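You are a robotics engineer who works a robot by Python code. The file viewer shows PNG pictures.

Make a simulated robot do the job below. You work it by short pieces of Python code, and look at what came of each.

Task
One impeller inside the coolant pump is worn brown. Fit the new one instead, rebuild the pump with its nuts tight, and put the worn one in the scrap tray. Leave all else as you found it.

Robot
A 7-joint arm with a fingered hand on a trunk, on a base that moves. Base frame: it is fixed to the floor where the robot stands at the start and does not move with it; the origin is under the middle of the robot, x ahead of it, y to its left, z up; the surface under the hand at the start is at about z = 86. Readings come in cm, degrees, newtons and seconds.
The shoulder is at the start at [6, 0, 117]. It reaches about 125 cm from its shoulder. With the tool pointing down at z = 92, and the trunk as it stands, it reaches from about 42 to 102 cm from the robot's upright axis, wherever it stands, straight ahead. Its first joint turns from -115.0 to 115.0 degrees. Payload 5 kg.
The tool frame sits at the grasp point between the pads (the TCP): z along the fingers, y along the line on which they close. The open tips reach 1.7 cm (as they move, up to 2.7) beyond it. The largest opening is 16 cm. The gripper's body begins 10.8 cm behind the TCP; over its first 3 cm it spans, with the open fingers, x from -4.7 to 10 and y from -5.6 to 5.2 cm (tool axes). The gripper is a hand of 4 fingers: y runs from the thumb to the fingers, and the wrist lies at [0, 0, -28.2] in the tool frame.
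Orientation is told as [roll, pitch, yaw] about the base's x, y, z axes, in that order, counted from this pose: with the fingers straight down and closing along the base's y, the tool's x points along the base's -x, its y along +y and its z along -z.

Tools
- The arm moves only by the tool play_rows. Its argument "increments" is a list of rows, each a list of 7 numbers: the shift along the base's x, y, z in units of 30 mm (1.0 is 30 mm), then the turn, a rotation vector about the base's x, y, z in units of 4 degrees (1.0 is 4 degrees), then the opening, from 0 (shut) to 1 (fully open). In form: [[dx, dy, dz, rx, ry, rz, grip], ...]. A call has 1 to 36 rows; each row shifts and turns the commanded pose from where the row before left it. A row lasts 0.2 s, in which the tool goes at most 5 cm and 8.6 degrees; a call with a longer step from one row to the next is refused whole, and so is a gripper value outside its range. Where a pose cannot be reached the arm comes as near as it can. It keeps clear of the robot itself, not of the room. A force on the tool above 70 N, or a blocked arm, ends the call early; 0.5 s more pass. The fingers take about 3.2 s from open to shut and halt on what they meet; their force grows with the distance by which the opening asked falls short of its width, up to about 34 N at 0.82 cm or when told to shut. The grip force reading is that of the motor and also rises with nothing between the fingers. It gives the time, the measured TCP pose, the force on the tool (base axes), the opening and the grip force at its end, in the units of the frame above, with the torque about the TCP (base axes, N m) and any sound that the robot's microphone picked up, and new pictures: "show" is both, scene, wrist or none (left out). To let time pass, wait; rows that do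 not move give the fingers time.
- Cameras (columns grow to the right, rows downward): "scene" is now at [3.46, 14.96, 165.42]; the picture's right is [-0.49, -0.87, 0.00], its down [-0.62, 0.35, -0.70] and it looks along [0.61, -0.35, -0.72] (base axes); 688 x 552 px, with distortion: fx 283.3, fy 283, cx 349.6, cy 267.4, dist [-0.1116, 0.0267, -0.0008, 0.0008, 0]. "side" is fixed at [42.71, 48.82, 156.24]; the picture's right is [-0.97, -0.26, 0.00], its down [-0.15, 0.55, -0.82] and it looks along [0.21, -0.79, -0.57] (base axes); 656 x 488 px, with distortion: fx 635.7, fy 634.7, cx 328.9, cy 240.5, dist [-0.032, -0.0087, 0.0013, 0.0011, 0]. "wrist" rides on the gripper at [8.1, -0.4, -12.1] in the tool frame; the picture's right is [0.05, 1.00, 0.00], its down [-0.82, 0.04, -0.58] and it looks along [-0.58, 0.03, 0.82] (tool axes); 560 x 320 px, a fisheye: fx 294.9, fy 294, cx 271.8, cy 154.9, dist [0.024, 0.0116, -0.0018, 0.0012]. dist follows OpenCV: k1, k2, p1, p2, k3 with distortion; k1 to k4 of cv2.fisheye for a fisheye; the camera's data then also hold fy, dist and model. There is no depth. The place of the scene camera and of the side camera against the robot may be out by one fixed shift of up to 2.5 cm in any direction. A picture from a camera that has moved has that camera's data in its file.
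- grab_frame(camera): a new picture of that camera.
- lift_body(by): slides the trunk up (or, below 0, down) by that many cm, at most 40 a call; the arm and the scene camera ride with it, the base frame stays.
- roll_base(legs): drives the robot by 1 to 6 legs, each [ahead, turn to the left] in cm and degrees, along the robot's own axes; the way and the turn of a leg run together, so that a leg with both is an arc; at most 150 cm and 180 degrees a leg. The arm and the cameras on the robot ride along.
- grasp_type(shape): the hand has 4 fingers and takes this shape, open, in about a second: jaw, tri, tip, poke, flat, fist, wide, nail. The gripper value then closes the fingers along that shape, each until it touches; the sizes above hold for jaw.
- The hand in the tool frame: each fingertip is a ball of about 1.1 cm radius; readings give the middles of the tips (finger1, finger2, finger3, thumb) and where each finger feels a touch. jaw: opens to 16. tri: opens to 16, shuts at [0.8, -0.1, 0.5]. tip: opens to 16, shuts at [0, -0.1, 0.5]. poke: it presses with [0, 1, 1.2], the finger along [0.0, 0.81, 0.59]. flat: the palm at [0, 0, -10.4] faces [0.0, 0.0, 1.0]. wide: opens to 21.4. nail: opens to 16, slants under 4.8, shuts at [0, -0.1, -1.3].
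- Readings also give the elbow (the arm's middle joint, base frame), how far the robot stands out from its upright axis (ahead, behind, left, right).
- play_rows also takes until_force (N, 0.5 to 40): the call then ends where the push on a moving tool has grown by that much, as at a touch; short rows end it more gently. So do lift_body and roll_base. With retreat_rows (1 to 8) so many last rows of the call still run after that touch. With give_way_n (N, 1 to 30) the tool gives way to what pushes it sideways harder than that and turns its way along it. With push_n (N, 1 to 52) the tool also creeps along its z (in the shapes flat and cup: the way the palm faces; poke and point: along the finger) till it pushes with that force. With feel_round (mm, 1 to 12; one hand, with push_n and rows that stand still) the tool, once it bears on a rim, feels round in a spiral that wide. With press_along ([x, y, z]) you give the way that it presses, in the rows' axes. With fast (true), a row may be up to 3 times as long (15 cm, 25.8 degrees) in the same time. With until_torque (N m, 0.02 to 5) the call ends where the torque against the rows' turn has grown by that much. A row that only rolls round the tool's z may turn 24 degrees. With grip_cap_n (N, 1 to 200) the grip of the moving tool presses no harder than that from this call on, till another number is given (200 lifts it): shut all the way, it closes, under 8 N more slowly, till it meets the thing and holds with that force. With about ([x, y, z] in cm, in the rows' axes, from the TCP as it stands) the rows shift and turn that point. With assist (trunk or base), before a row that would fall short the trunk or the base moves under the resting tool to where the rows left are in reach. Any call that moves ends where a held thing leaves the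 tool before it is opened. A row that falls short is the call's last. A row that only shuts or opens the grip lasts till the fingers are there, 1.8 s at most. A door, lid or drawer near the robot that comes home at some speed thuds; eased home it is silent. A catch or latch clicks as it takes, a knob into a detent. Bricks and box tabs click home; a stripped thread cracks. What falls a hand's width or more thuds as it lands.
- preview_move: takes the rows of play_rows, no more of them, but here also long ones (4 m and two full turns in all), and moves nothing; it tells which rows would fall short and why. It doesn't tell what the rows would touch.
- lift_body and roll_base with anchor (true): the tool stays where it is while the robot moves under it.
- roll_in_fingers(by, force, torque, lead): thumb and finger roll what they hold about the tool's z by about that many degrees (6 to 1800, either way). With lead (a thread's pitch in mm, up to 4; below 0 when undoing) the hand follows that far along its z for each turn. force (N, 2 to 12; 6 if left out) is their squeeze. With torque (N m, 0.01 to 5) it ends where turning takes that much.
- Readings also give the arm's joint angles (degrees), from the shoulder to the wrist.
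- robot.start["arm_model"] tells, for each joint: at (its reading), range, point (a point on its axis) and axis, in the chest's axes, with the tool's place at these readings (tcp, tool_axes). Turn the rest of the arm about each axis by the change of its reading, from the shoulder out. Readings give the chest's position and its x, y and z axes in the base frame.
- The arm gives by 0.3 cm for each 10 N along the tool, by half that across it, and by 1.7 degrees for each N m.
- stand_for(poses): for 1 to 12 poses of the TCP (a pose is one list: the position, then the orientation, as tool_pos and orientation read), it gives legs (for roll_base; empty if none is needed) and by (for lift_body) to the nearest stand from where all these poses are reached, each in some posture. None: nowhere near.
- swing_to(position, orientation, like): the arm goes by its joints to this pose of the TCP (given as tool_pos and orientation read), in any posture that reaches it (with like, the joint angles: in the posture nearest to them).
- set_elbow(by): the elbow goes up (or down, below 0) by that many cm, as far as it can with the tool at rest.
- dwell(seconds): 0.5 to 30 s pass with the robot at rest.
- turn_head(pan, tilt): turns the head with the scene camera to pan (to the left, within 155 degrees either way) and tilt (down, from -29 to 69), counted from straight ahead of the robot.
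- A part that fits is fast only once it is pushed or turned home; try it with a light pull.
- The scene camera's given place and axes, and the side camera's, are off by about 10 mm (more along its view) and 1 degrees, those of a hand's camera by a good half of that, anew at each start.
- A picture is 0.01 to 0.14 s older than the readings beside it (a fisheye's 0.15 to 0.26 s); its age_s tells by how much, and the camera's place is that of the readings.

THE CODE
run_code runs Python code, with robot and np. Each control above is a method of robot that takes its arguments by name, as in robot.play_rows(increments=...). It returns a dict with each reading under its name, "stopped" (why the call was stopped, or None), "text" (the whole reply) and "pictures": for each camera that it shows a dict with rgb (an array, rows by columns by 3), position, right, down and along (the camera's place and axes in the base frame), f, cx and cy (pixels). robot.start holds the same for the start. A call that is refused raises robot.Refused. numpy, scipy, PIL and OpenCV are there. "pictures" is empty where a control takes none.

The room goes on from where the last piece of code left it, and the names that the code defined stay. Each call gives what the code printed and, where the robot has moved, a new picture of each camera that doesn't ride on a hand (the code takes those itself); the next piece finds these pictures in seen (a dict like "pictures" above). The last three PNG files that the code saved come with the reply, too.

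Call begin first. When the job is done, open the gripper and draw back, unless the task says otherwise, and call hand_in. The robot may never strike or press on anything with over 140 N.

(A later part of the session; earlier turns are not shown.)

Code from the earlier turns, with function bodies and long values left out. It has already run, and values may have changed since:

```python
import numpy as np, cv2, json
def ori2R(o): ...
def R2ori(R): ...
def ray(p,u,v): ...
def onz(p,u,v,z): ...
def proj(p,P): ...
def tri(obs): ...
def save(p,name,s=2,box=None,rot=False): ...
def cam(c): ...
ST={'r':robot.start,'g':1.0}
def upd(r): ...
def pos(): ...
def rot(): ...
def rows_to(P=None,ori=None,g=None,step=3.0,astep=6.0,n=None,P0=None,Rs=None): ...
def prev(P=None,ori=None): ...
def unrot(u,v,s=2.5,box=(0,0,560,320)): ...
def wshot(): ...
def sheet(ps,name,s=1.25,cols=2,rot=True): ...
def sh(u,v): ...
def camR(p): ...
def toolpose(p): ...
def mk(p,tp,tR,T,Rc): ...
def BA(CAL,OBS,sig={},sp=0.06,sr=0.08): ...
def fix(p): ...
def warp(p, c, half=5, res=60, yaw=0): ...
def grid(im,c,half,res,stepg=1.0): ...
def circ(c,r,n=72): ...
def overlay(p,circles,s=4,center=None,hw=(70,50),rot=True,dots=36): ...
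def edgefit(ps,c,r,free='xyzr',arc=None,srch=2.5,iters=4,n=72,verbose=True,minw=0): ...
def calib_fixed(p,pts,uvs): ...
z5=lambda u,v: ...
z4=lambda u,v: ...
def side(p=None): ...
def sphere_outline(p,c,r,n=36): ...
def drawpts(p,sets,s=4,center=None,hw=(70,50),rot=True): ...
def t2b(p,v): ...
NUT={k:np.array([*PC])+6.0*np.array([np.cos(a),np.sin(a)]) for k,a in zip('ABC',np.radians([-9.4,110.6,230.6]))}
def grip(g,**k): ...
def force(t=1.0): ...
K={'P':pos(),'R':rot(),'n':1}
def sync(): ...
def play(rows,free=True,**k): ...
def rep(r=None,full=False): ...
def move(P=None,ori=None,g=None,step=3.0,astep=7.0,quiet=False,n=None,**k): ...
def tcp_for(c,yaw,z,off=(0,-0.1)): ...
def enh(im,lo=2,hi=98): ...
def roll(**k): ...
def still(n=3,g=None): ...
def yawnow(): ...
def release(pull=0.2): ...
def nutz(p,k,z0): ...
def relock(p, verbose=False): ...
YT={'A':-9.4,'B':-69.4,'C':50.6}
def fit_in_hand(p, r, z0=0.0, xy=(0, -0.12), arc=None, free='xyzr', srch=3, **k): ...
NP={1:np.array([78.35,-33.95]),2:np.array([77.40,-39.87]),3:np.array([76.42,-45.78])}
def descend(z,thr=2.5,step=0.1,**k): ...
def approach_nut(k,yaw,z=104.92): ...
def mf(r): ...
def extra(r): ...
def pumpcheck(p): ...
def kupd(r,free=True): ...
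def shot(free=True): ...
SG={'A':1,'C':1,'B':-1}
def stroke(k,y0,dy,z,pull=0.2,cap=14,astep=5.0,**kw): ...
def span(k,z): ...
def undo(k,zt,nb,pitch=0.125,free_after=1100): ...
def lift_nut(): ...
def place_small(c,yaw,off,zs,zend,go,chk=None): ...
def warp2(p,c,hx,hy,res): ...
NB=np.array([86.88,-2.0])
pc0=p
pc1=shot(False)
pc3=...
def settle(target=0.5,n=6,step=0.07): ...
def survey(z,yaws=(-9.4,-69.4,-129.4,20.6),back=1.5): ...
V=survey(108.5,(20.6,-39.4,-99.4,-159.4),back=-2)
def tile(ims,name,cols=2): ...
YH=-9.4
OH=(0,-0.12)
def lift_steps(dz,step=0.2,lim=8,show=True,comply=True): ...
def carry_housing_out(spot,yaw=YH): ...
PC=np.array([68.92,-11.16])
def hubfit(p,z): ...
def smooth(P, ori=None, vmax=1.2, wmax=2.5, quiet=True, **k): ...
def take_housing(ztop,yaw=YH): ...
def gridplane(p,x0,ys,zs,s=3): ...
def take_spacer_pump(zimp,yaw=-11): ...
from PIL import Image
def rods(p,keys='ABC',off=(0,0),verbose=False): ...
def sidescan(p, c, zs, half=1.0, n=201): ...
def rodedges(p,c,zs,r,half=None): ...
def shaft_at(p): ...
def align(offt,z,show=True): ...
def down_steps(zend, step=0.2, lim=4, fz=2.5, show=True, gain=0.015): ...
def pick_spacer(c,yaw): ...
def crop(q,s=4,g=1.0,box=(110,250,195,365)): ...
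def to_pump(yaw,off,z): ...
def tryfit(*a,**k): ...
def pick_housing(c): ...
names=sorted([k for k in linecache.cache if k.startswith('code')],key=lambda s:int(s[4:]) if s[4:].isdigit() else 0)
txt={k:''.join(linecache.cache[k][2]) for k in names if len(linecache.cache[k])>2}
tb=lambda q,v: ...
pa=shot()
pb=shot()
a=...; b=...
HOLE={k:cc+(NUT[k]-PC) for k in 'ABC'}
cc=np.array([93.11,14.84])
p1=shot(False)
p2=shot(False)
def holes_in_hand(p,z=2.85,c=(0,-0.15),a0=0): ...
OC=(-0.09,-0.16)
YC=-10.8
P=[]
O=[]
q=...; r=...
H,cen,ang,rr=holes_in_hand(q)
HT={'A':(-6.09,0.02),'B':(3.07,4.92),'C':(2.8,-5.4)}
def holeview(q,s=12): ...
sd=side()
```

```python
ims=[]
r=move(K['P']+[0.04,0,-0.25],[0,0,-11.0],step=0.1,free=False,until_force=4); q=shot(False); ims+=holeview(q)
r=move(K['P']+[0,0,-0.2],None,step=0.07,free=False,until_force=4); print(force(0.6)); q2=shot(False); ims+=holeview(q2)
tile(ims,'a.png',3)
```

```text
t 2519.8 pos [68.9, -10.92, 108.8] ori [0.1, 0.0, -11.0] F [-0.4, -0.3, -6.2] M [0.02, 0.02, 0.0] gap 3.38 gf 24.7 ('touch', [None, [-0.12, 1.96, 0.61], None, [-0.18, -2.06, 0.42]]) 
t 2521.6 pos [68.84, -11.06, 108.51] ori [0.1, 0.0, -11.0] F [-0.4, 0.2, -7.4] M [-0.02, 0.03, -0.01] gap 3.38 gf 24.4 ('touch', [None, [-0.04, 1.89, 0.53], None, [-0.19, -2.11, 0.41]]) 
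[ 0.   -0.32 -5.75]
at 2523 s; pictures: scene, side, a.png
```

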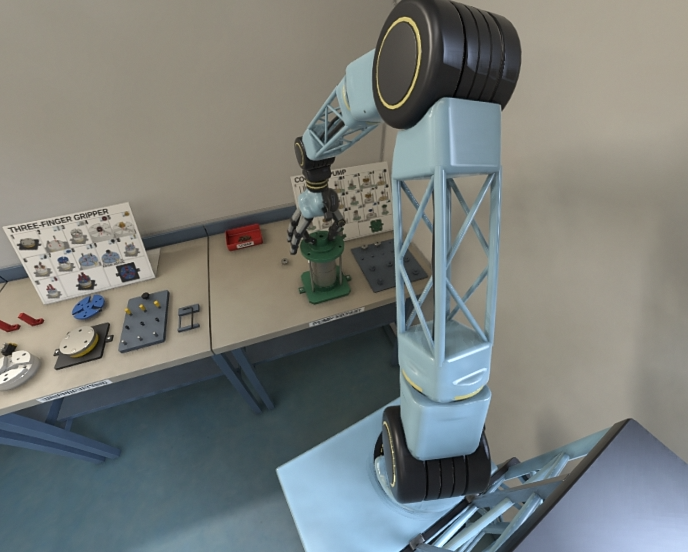

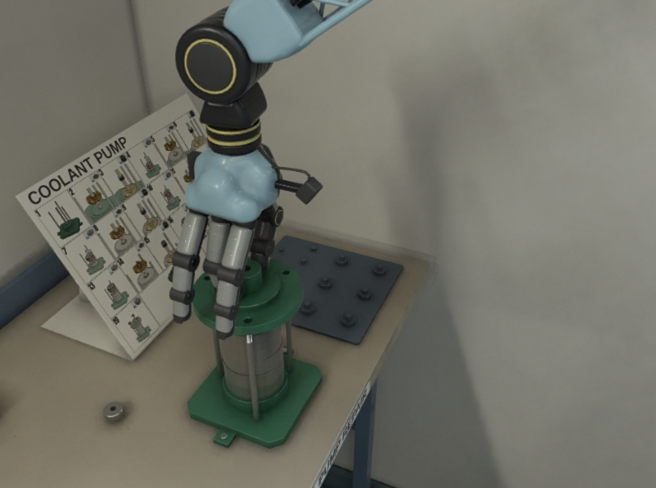

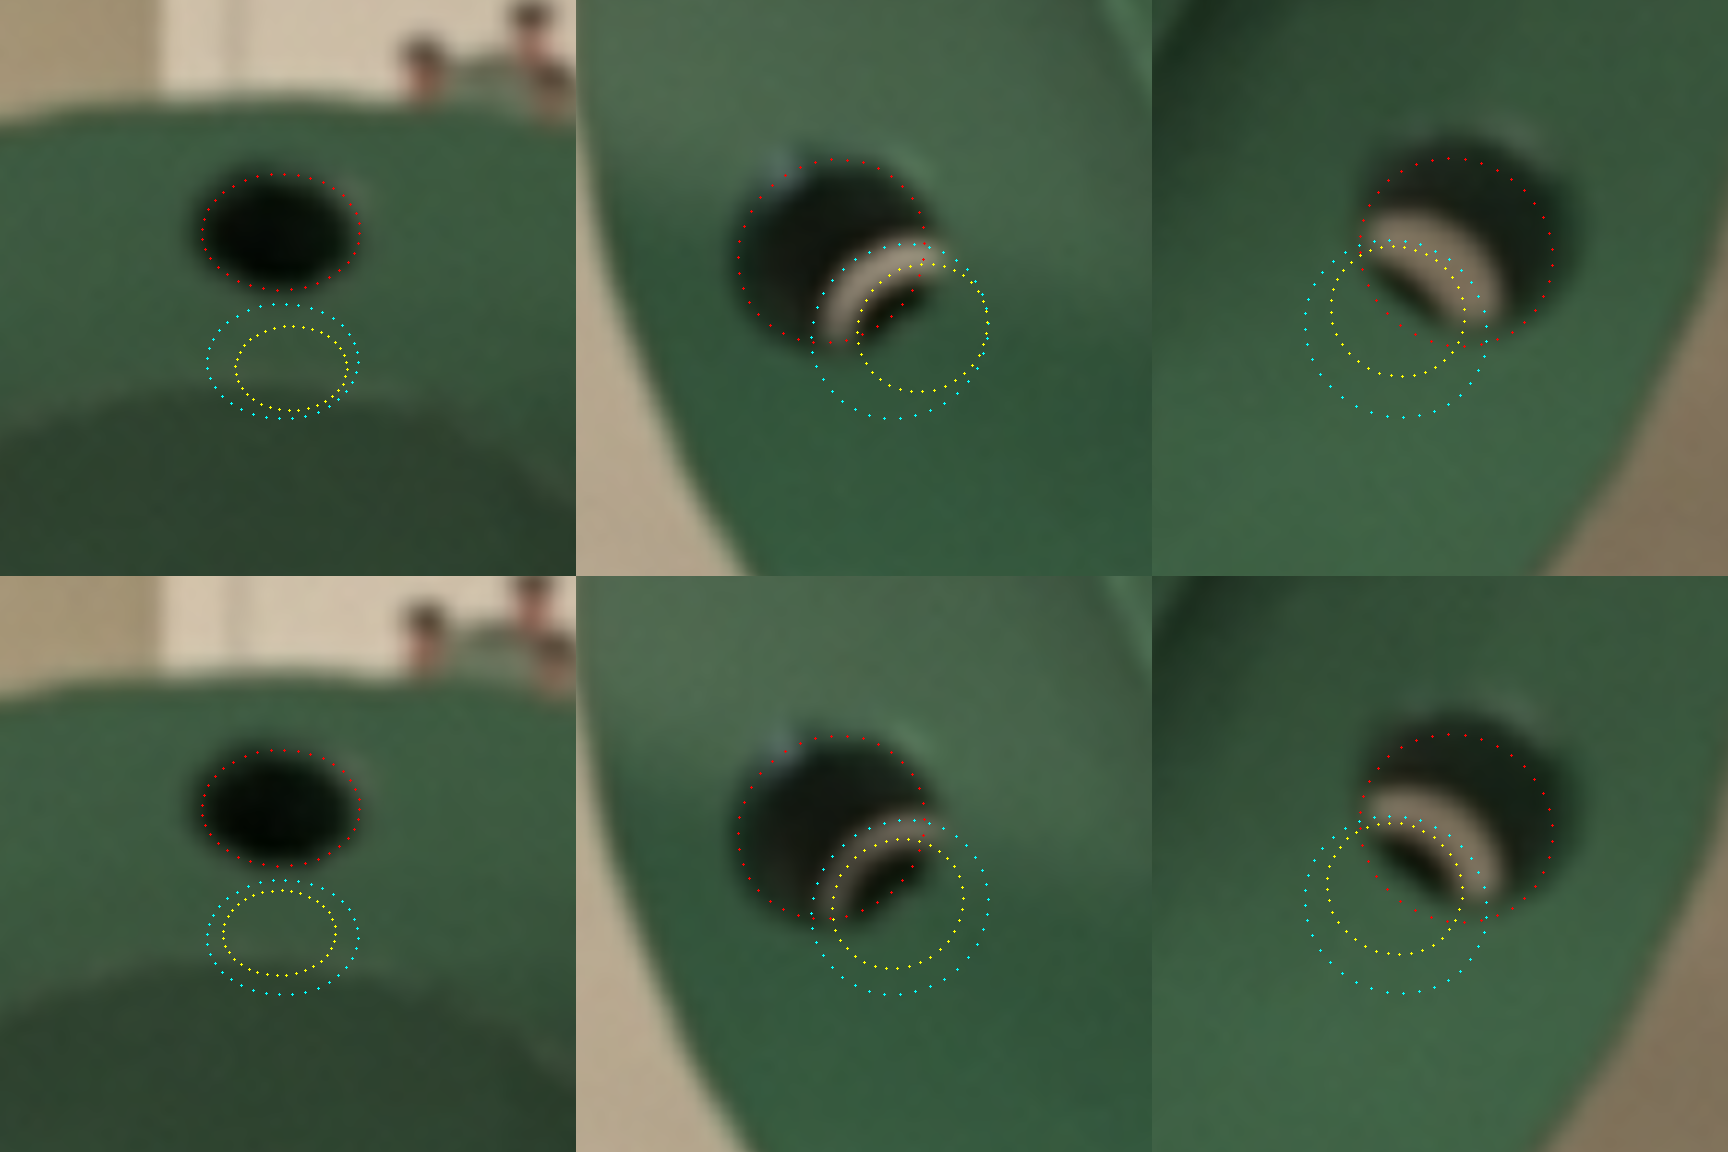

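```python
play([[0,0.03/3,0,0,0,0,0]]+still(3),free=False)
ok=down_steps(107.7,step=0.15,fz=-3.0,lim=5)
q=shot(False)
if ok: ok=down_steps(106.2,step=0.3,fz=-2.5,lim=5)
if ok: ok=down_steps(105.2,step=0.12,fz=1.0,lim=9)
rep(); q2=shot(False)
tile([overlay(x,[],3,t2b(x,[0,0,2]),(160,130)) for x in (q2,pc1)],'a.png',2)
```

```text
[68.76, -11.05, 108.38] [-0.05  1.05 -5.5 ] 3.38 [[-0.15, 1.92, 0.6], [-0.23, -2.07, 0.39]] 
   [68.77, -10.97, 108.14] [-0.2  -0.2  -5.76] 3.38 [[-0.12, 1.9, 0.58], [-0.22, -2.06, 0.44]] 
   [68.75, -10.93, 108.08] [ 0.17 -0.19 -5.82] 3.38 [[-0.14, 1.89, 0.53], [-0.18, -2.0, 0.44]] 
   [68.9, -10.88, 108.08] [ 0.12  0.03 -6.13] 3.38 [[-0.16, 1.85, 0.64], [-0.24, -2.12, 0.4]] 
   [68.92, -10.98, 107.88] [-0.24 -0.12 -6.16] 3.38 [[-0.11, 1.82, 0.65], [-0.28, -2.09, 0.37]] 
   [68.74, -11.11, 107.74] [ 0.33 -0.09 -6.22] 3.38 [[-0.1, 1.94, 0.64], [-0.19, -2.14, 0.4]] 
   [68.8, -11.02, 107.33] [ 0.31  0.16 -5.73] 3.38 [[-0.19, 1.87, 0.61], [-0.14, -2.03, 0.45]] 
   [68.73, -10.95, 107.14] [ 0.19  0.1  -6.06] 3.38 [[-0.16, 1.95, 0.54], [-0.15, -1.99, 0.36]] 
   [68.77, -10.92, 106.78] [-0.21  0.2  -5.81] 3.38 [[-0.15, 1.97, 0.61], [-0.15, -2.11, 0.4]] 
   [68.76, -11.0, 106.55] [-0.06  0.02 -6.22] 3.38 [[-0.14, 1.86, 0.57], [-0.21, -2.16, 0.41]] 
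   [68.83, -11.02, 106.39] [ 0.06  0.41 -5.99] 3.38 [[-0.08, 1.84, 0.62], [-0.18, -2.03, 0.45]] 
   [68.94, -10.99, 106.28] [ 0.17  0.2  -5.63] 3.38 [[-0.14, 1.85, 0.56], [-0.23, -2.09, 0.45]] 
   [68.82, -10.89, 106.1] [ 0.02 -0.09 -6.09] 3.38 [[-0.15, 1.85, 0.61], [-0.22, -2.04, 0.4]] 
   [68.83, -10.96, 106.04] [-0.13 -0.28 -6.21] 3.36 [[-0.07, 1.82, 0.54], [-0.22, -2.01, 0.39]] 
   [68.79, -11.0, 105.83] [ 0.07 -0.18 -6.25] 3.36 [[-0.14, 1.9, 0.71], [-0.16, -2.12, 0.41]] 
   [68.78, -10.98, 105.73] [-0.1  -0.44 -5.71] 3.36 [[-0.15, 1.9, 0.66], [-0.17, -2.05, 0.39]] 
   [68.77, -10.97, 105.71] [ 0.87 -1.   -3.03] 3.36 [[-0.11, 1.93, 0.52], [-0.11, -2.09, 0.38]] 
   [68.78, -10.97, 105.69] [-0.44 -0.15 -0.02] 3.36 [[-0.13, 1.95, 0.53], [-0.18, -2.16, 0.4]] 
   [68.78, -10.97, 105.67] [-0.41  0.21  2.72] 3.36 [[-0.15, 1.88, 0.66], [-0.21, -2.05, 0.38]] 
t 2547.9 pos [68.78, -10.97, 105.67] ori [0.0, -0.1, -11.0] F [-0.41, 0.21, 2.72] M [-0.04, -0.02, 0.02] gap 3.36 gf 25.0 ('touch', [None, [-0.15, 1.88, 0.66], None, [-0.21, -2.05, 0.38]])
at 2549 s; pictures: scene, side, a.png
```

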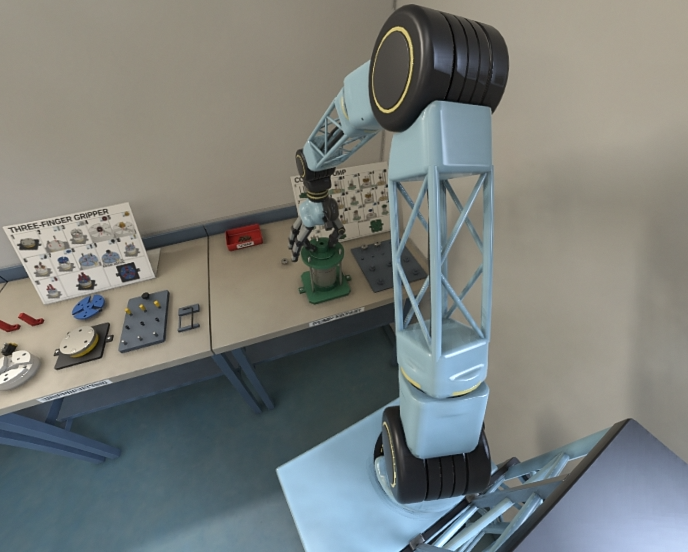

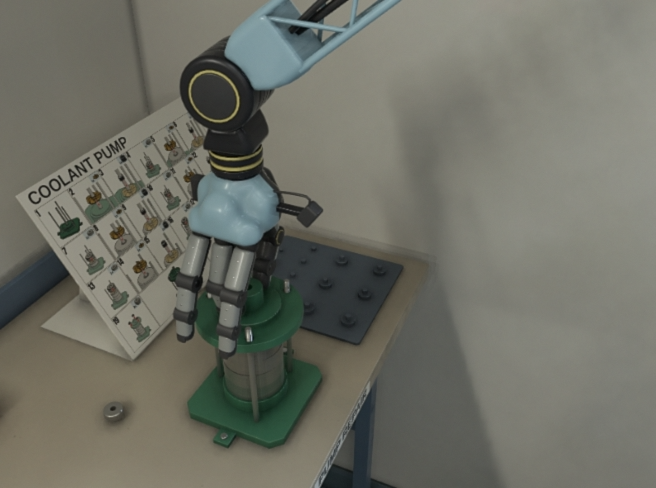

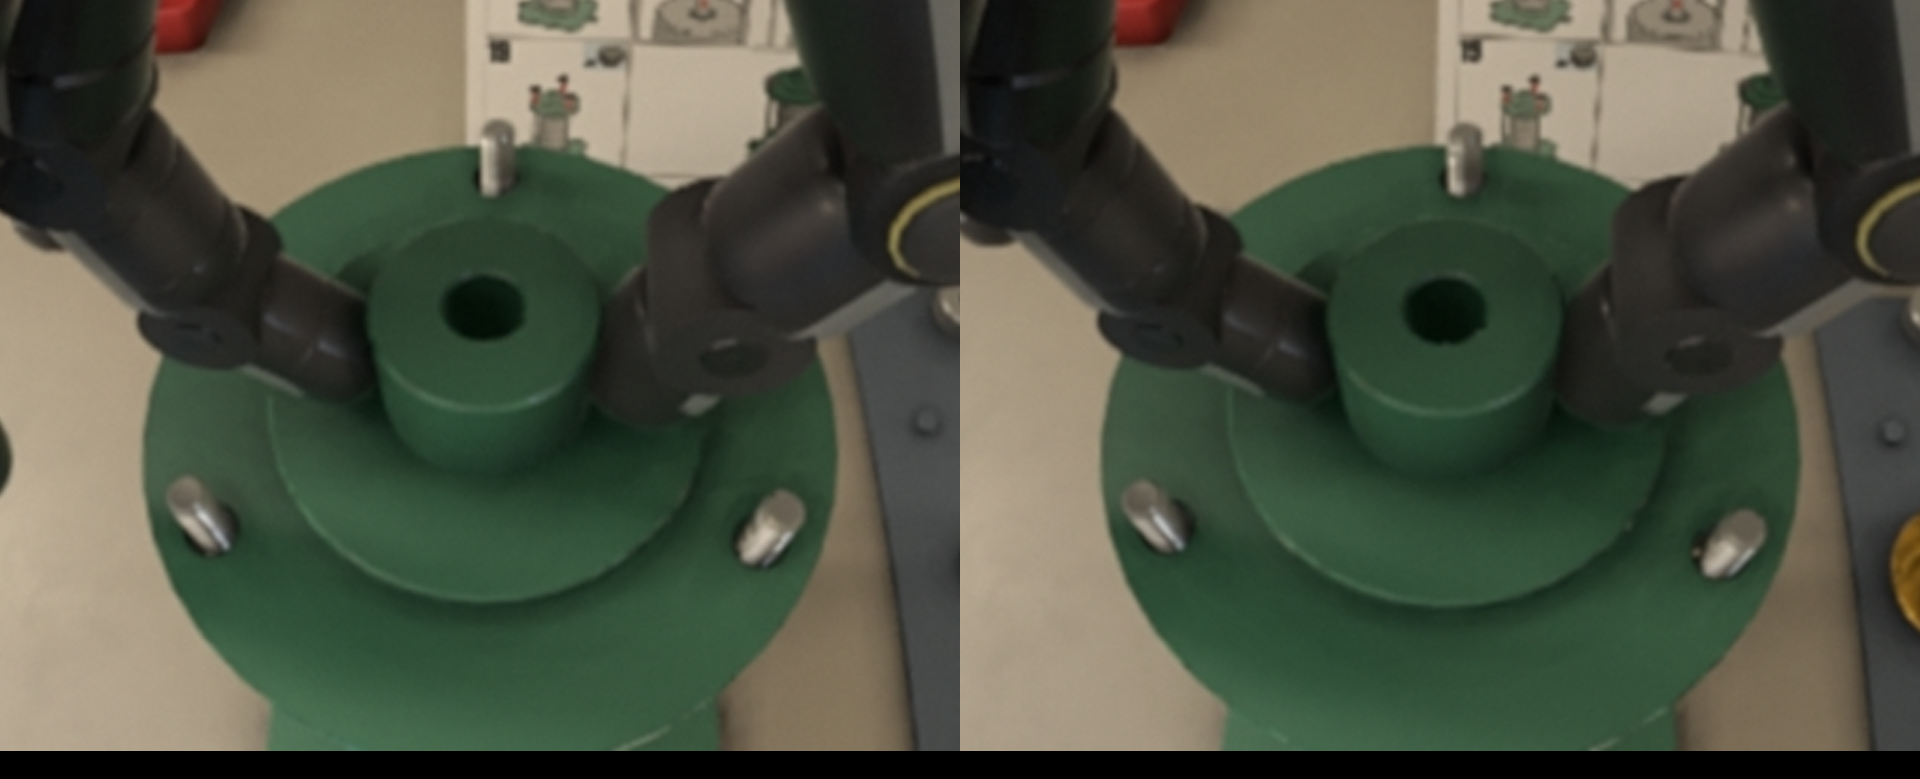

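```python
r=play([[0,0,0.1/3,0,0,0,0]]+still(4),free=False); print(mf(r))
r=grip(5.4/16); rep(r); sync()
r=move(K['P']+[0,0,3.5],None,step=0.7,until_force=4,quiet=True)
move(tcp_for(PC,-9.4,109,(0,-0.12)),[0,0,-9.4],quiet=True)
pc4=shot()
for q in (pc0,pc4):
    print(pumpcheck(q), edgefit([q],[*PC,103.35],4.279,free='xyz',verbose=False).round(2), edgefit([q],[*PC,102.8],7.15,free='xyz',verbose=False,arc=[(-180,180)]).round(2), [edgefit([q],[*NUT[k],104.45],0.33,free='xy',srch=2,verbose=False)[:2].round(2) for k in 'ABC'])
tile([overlay(x,[],3,[*PC,103],(160,130)) for x in (pc4,pc0)],'a.png',2)
```

```text
[-0.21, -0.4, 0.88]
t 2553.2 pos [68.79, -10.97, 105.71] ori [0.0, 0.0, -11.0] F [-0.08, 0.04, 0.02] M [-0.02, -0.01, 0.03] gap 5.49 gf 0.0  
(array([0.13, 0.03]), array([0.14, 0.05])) [ 69.04 -11.11 103.41   4.28] [ 69.02 -11.14 102.74   7.15] [array([ 74.78, -12.15]), array([66.79, -5.54]), array([ 65.14, -15.84])]
(array([0.06, 0.08]), array([0.09, 0.11])) [ 69.   -11.05 103.37   4.28] [ 68.99 -11.09 102.68   7.15] [array([ 74.83, -12.1 ]), array([66.85, -5.51]), array([ 65.17, -15.74])]
at 2556 s; pictures: scene, side, a.png
```

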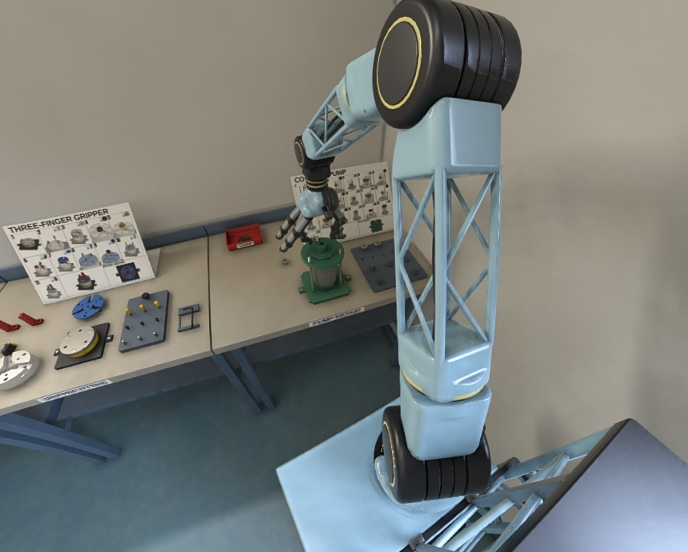

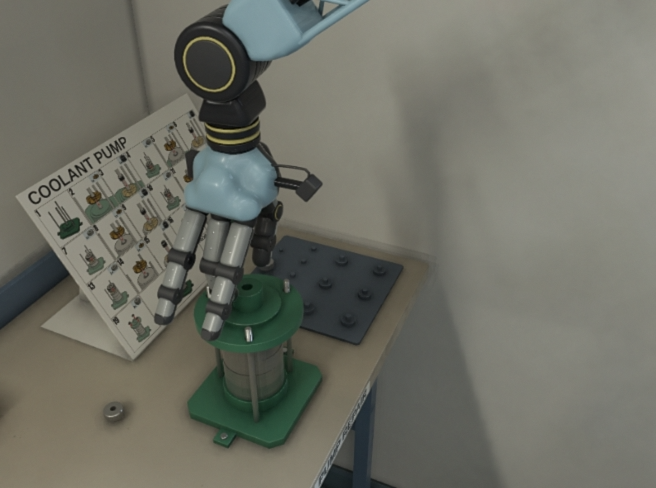

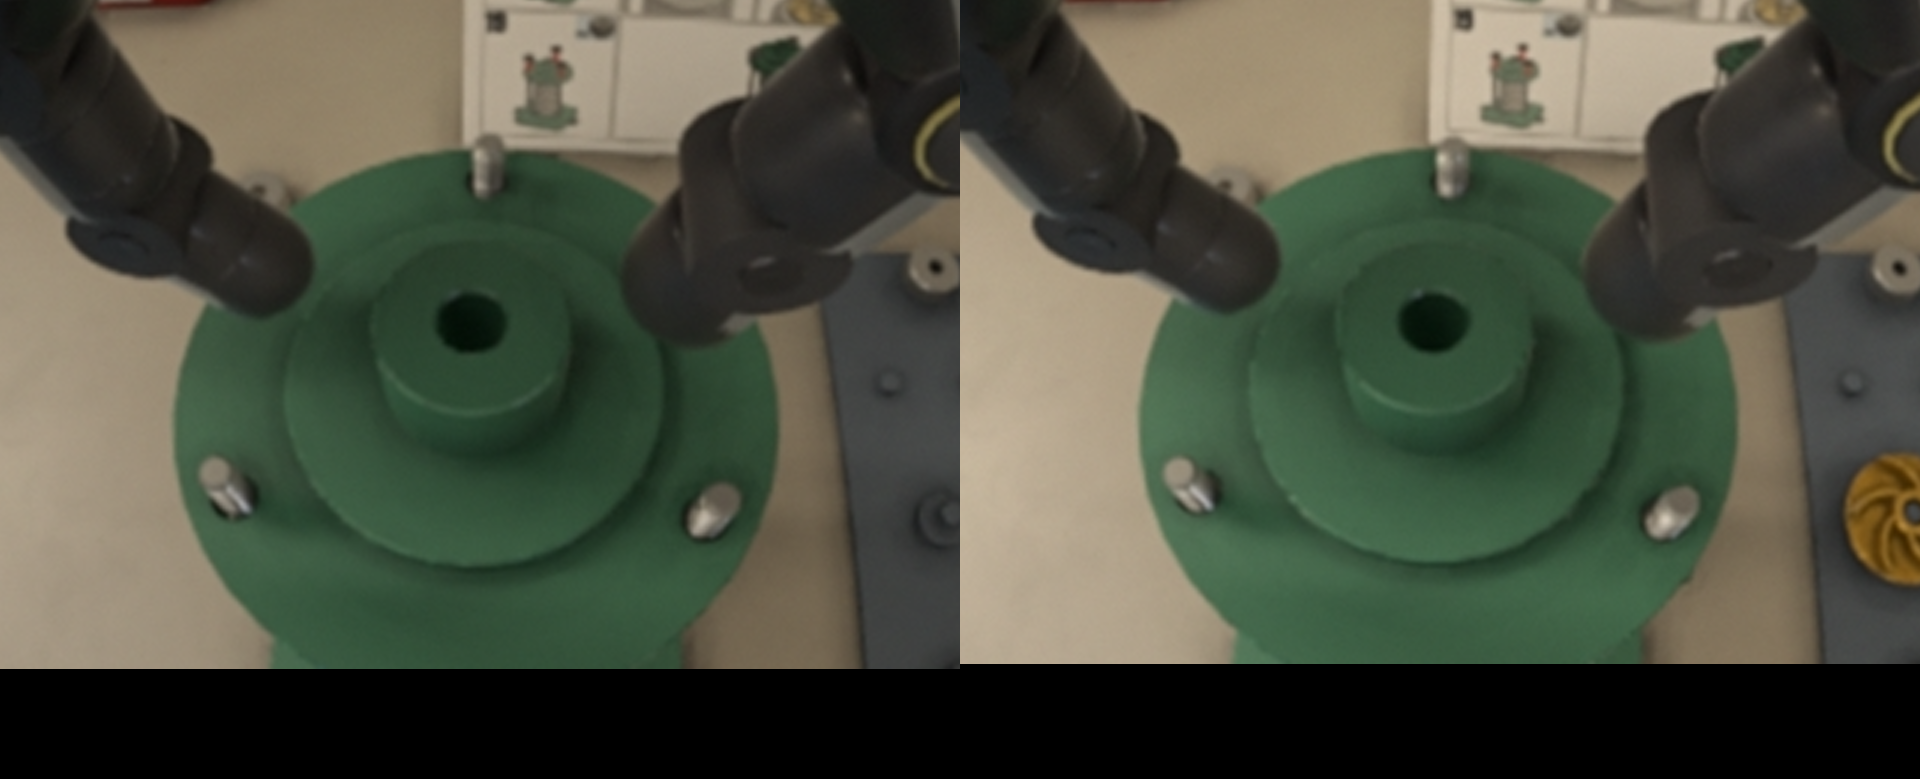

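```python
hit=[k for k in txt if ('lift_nut' in txt[k] or 'NP[' in txt[k] or 'NB' in txt[k])]
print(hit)
out=''
for k in names:
    if 24<=int(k[4:])<=40: out+='#### '+k+'\n'+txt[k]+'\n'
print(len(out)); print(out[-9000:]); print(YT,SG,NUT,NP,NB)
```

```text
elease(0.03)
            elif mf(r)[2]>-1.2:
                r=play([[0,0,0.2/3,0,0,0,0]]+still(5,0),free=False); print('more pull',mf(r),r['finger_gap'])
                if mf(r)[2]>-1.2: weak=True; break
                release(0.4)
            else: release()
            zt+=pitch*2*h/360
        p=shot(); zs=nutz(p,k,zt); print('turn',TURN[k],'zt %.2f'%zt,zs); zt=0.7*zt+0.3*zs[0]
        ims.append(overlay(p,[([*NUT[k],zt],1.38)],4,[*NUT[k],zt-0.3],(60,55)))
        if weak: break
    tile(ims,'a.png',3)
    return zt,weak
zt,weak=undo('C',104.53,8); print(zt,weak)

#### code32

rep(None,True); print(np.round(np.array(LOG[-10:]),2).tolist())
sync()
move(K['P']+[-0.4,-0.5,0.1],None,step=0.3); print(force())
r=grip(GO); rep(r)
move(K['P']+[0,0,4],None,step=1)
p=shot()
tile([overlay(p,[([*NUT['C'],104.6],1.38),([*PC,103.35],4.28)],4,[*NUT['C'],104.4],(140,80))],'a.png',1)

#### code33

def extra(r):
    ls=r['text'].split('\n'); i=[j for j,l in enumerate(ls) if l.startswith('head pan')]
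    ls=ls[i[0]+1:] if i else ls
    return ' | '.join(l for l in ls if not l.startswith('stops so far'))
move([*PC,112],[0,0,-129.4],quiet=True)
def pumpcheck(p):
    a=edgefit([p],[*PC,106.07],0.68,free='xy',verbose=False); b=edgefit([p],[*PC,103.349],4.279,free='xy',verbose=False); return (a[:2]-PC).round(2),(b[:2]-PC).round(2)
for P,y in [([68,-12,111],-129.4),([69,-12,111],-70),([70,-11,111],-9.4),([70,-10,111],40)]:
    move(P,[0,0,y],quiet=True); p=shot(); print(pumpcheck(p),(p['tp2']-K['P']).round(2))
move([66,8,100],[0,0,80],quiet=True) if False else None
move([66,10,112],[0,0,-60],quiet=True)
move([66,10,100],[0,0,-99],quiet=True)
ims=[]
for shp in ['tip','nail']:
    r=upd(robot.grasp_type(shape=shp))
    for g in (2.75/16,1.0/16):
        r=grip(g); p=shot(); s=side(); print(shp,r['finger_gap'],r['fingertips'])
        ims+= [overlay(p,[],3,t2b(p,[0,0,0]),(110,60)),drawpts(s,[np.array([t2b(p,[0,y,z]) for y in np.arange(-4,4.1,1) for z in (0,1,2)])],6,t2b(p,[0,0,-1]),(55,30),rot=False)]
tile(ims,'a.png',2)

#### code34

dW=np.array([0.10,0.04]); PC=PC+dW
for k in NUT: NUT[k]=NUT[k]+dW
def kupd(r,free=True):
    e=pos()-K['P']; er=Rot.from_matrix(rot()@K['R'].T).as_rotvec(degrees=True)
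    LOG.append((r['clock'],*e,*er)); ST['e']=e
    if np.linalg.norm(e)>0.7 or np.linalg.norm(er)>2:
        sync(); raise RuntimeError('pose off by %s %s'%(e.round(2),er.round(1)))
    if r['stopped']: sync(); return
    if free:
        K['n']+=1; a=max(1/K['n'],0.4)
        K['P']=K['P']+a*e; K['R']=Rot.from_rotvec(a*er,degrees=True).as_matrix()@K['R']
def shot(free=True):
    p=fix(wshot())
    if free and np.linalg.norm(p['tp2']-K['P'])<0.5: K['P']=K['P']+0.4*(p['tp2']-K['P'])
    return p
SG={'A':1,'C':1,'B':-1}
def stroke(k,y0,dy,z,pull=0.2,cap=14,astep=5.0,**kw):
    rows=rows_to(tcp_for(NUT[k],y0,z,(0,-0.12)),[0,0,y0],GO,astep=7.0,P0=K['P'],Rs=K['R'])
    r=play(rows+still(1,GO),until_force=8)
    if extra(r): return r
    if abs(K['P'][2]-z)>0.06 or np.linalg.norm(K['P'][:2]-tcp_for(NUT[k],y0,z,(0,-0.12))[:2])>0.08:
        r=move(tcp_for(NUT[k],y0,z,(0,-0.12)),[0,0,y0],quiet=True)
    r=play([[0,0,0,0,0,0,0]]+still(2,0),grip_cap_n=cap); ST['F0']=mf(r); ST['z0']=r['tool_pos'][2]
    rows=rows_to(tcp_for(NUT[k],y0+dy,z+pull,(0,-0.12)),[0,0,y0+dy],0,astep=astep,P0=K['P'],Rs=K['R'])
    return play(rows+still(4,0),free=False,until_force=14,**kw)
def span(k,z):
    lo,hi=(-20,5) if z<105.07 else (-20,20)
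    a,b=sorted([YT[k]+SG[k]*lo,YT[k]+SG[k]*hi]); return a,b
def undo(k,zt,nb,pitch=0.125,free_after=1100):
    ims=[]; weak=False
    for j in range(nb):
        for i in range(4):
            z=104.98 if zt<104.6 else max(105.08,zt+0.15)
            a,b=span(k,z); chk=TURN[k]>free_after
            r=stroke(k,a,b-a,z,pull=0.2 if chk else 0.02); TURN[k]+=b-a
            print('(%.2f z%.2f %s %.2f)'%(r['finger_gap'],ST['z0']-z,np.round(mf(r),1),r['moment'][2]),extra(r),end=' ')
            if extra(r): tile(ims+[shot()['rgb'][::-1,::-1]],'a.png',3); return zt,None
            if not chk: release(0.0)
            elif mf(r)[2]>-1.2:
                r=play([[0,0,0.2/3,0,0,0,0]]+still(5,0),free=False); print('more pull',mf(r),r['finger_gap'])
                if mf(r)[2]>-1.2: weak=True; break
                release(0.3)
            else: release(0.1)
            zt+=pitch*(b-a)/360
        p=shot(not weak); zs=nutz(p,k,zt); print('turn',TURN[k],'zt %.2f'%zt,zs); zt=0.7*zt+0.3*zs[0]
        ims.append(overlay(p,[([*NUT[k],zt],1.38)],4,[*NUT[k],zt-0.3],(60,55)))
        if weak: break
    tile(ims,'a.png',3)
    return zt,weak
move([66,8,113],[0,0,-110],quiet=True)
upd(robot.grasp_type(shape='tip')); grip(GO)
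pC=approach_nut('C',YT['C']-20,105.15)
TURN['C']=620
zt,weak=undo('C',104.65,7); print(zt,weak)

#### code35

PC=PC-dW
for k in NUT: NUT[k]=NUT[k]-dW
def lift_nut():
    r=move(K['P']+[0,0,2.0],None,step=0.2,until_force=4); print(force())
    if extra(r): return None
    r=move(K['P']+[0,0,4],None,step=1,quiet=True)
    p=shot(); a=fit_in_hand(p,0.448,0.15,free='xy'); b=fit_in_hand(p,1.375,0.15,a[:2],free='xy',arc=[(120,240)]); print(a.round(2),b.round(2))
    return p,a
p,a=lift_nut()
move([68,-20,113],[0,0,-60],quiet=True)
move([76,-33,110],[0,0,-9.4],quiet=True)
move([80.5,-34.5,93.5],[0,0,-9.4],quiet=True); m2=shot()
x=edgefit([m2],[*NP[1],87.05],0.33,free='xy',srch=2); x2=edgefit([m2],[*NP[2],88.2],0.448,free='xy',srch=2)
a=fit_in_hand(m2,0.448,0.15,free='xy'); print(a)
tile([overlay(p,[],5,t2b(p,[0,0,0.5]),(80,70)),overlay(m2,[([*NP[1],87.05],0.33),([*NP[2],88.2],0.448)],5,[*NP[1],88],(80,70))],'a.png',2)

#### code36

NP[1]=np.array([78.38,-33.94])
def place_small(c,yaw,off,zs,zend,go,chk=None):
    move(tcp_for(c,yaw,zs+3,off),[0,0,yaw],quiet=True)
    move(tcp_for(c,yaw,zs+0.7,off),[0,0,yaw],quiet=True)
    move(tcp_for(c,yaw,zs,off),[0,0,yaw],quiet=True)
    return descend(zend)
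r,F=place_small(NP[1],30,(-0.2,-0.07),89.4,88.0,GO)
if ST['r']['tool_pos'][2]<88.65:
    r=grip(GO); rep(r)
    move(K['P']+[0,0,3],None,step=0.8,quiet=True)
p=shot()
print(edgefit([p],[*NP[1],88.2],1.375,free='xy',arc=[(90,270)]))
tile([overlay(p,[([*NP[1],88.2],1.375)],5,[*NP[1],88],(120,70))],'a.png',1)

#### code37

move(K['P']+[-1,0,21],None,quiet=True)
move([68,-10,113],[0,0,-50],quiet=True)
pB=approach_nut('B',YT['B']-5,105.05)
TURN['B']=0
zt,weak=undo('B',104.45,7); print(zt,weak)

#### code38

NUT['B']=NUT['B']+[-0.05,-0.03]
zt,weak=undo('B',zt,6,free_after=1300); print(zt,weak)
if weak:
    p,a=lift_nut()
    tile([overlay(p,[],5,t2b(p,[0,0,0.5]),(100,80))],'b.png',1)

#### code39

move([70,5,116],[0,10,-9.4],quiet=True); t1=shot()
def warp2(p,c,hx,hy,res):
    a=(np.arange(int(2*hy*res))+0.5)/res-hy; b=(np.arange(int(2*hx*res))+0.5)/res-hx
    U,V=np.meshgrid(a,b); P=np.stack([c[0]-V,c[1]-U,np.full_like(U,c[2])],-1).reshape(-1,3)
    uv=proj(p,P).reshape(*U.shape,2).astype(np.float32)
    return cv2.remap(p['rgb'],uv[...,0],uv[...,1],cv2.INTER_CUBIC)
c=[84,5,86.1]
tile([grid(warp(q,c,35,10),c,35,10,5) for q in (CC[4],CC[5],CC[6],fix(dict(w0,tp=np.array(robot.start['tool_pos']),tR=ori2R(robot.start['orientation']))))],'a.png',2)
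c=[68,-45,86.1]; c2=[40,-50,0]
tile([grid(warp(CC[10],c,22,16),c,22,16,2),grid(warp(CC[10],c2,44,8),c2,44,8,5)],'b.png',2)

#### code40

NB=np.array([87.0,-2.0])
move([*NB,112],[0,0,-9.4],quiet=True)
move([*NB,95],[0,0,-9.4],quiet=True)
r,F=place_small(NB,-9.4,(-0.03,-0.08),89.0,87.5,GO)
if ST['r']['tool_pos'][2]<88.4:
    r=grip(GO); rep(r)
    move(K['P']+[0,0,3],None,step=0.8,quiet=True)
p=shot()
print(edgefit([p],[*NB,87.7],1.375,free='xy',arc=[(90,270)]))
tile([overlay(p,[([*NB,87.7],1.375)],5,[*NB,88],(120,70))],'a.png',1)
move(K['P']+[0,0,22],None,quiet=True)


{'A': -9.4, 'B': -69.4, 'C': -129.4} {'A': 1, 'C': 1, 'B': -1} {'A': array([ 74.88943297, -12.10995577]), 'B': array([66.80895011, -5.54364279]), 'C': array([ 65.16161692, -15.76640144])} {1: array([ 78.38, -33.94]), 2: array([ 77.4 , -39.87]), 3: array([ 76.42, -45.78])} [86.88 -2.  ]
at 2556 s; pictures: none, as the robot has not moved
```

```python
move([K['P'][0],K['P'][1],111],None,quiet=True); grip(3.7/16)
def look_nut(c,yaw,zt):
    smooth(tcp_for(c,yaw,111,OH),[0,0,yaw],vmax=2.0,wmax=4)
    smooth(tcp_for(c,yaw,zt+4.5,OH),[0,0,yaw],vmax=1.5); pa=shot()
    move(tcp_for(c,yaw,zt+2.8,OH),[0,0,yaw],step=0.6,quiet=True); pb=shot()
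    out=[]
    for p in (pa,pb):
        a=edgefit([p],[*c,zt],1.375,free='xy',arc=[(90,270)],srch=4); b=edgefit([p],[*a[:2],zt],0.448,free='xy',srch=2); out.append(b[:2])
    return np.mean(out,0),pb
c,pb=look_nut(NP[2],-9.4,88.2); print(c)
tile([overlay(pb,[([*c,88.2],1.375),([*c,88.2],0.448),([*c,87.0],1.375),([*c,86.55],0.7)],5,[*c,88],(150,90))],'a.png',2)
```

```text
circle [ 77.428 -39.815  88.2     1.375] med 0.11 n 71
circle [ 77.451 -39.797  88.2     0.448] med 0.65 n 72
circle [ 77.312 -39.875  88.2     1.375] med 0.1 n 67
circle [ 77.339 -39.897  88.2     0.448] med 0.65 n 72
[ 77.39500962 -39.84703329]
at 2571 s; pictures: scene, side, a.png
```

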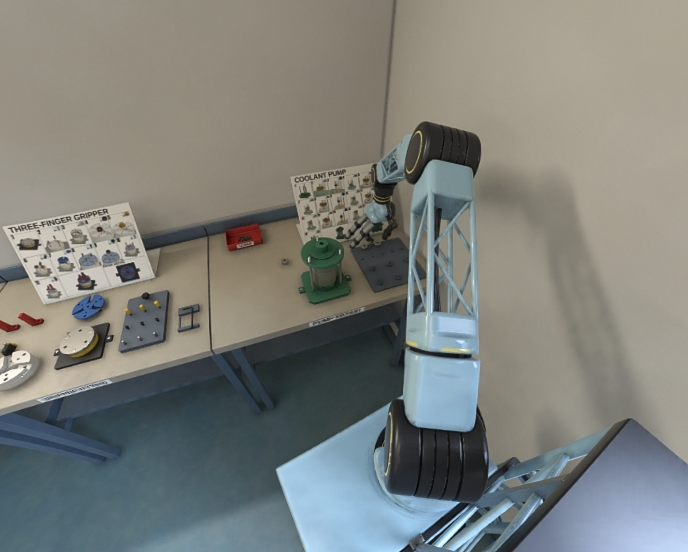

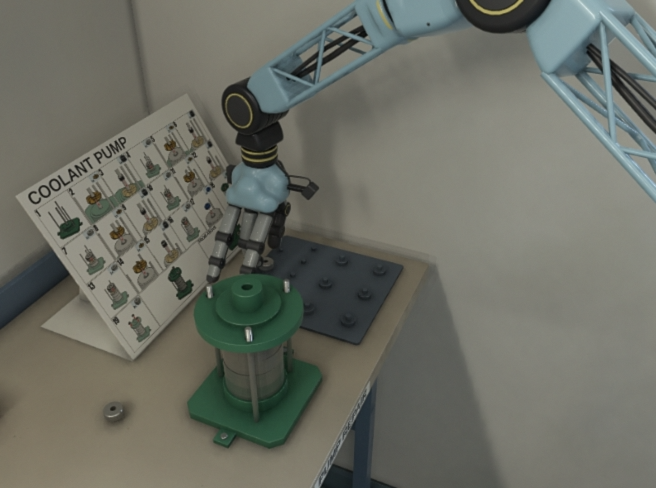

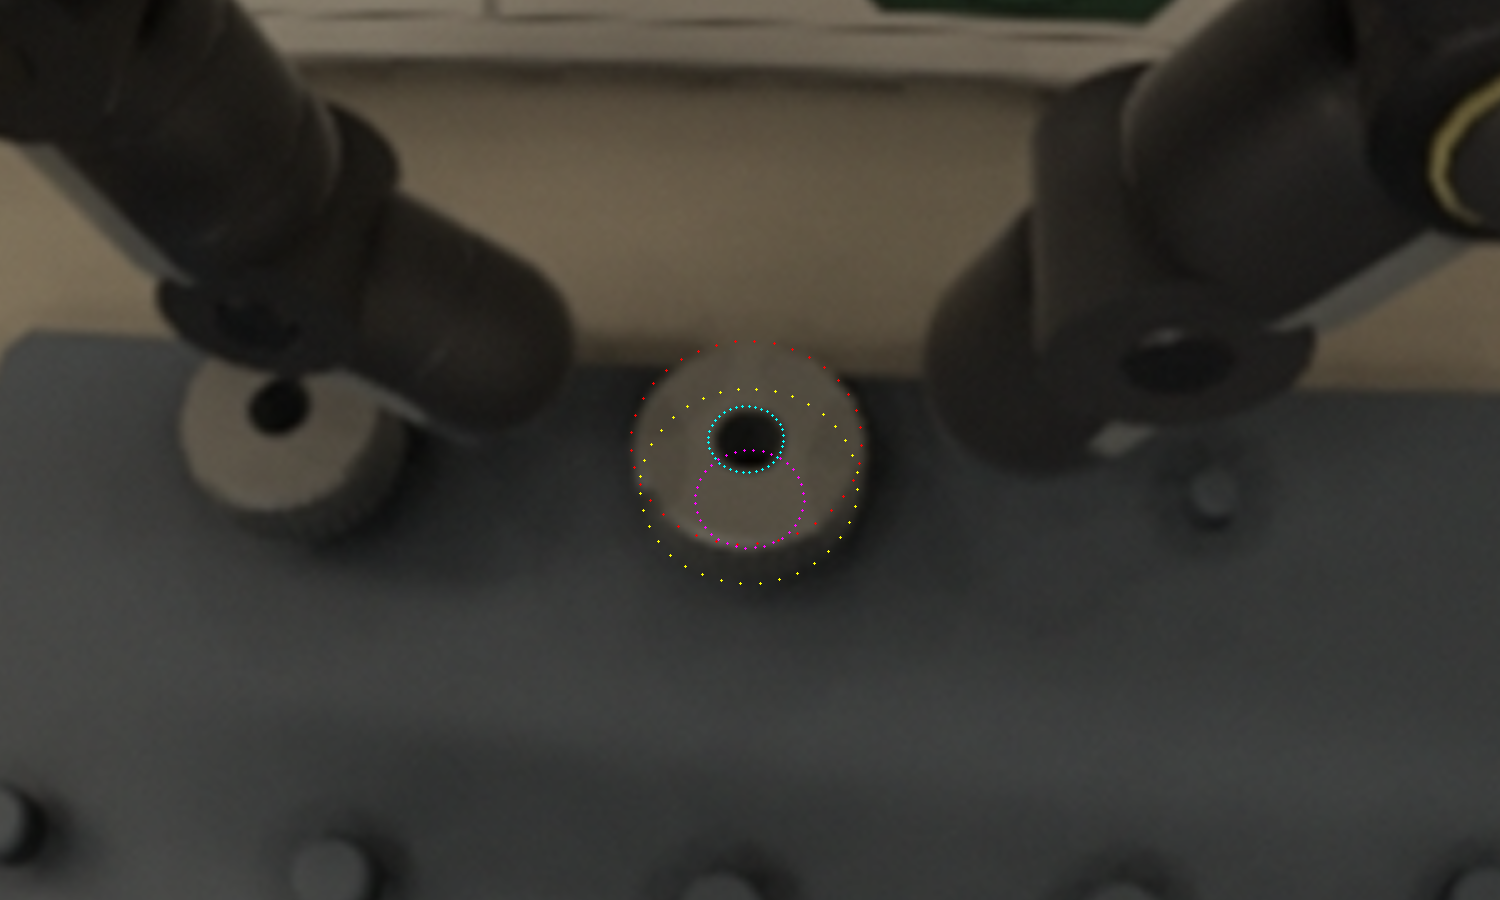

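```python
cN2=c.copy()
move(K['P']+[0,0,3],None,quiet=True)
def look_nut2(c,yaw,zt):
    smooth(tcp_for(c,yaw,zt+4.5,OH),[0,0,yaw],vmax=1.5,wmax=4); pa=shot()
    move(tcp_for(c,yaw,zt+2.8,OH),[0,0,yaw],step=0.6,quiet=True); pb=shot()
    out=[]
    for p in (pa,pb):
        a=edgefit([p],[*c,zt],1.375,free='xy',arc=[(90,270)],srch=4); b=edgefit([p],[*a[:2],zt],0.38,free='xy',srch=2); out.append(b[:2])
    return np.mean(out,0),pb
def pick_nut(c,yaw,z0):
    # z0: the surface under the nails
    r=move(tcp_for(c,yaw,z0+2.9,(0,-0.1)),[0,0,yaw],step=0.4,quiet=True,until_force=4); assert not extra(r)
    r=move(tcp_for(c,yaw,z0+2.35,(0,-0.1)),[0,0,yaw],step=0.2,quiet=True,until_force=3); assert not extra(r)
    r,F=descend(z0+1.6,thr=2.0,step=0.06)
    p0=shot(False)
    play([[0,0,0.04/3,0,0,0,ST['g']]],free=False)
    r=grip(0.0,grip_cap_n=12); rep(r); print(r['fingertips'])
    p1=shot(False)
    ok=lift_steps(0.9,step=0.3,lim=5)
    if ok: move(K['P']+[0,0,4],None,step=0.8,quiet=True)
    p2=shot(False); rep()
    return p0,p1,p2
c,pb=look_nut2(NP[1],30,88.2); print(c)
assert np.linalg.norm(c-NP[1])<0.4
ps=pick_nut(c,30,86.55)
for q in ps: print(tryfit(q,1.375,0.3,(0,-0.1),free='xy',arc=[(130,230)]),tryfit(q,0.38,0.3,(0,-0.1),free='xy'),tryfit(q,1.375,1.5,(0,-0.1),free='xy',arc=[(-60,60)]))
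tile([crop(q,3.7,0.7) for q in ps],'a.png',3)
```

```text
circle [ 78.417 -34.072  88.2     1.375] med 0.22 n 72
circle [ 78.479 -34.036  88.2     0.38 ] med 0.3 n 72
circle [ 78.436 -34.069  88.2     1.375] med 0.29 n 72
circle [ 78.517 -34.046  88.2     0.38 ] med 0.38 n 72
[ 78.49800341 -34.04111642]
t 2583.1 pos [78.48, -34.02, 88.58] ori [-0.2, -0.2, 30.0] F [-0.2, -0.5, 0.9] M [-0.03, -0.02, 0.02] gap 3.62 gf 0.1 ('touch', [None, [0.48, 2.66, 1.98], None, [0.61, -3.5, 1.95]]) stopped in row 10: the force on the tool changed by as much as was asked; the commanded pose now lies on the row's line, as far along as the tool got
  at [78.48, -34.02, 88.58] F [-0.13 -0.18  0.68] touch [None, [0.27, 2.68, 1.93], None, None]
t 2587.3 pos [78.49, -34.02, 88.55] ori [-0.2, -0.3, 30.0] F [0.15, -0.12, 0.24] M [0.01, -0.02, 0.0] gap 2.49 gf 11.5 ('touch', [None, [-0.12, 1.31, 0.59], None, [0.22, -1.47, 0.4]]) 
[[2.99, 9.8, 0.39], [-0.05, 2.1, 0.65], [-2.97, 9.81, 0.4], [-0.01, -2.38, 0.3]]
   [78.36, -34.0, 88.75] [-0.17  0.13 -0.72] 2.49 [[-0.09, 1.36, 0.59], [0.17, -1.42, 0.36]] 
   [78.44, -33.91, 89.08] [ 0.58  0.05 -0.44] 2.49 [[-0.12, 1.35, 0.66], [0.25, -1.38, 0.36]] 
   [78.42, -33.98, 89.47] [-0.08  0.31 -0.66] 2.49 [[-0.17, 1.26, 0.58], [0.13, -1.38, 0.36]] 
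t 2594.4 pos [78.49, -33.79, 93.39] ori [-0.2, -0.3, 30.0] F [-0.24, 0.04, -0.84] M [-0.01, 0.0, -0.01] gap 2.49 gf 11.8 ('touch', [None, [-0.12, 1.31, 0.6], None, [0.17, -1.36, 0.42]]) 
[ 0.13 -0.11  0.3   1.38] [ 0.05 -0.09  0.3   0.38] [-0.   -0.11  1.5   1.38]
[ 0.07 -0.12  0.3   1.38] [ 0.02 -0.08  0.3   0.38] [-0.03 -0.12  1.5   1.38]
[ 0.08 -0.12  0.3   1.38] [ 0.01 -0.07  0.3   0.38] [-0.04 -0.1   1.5   1.38]
at 2594 s; pictures: scene, side, a.png
```

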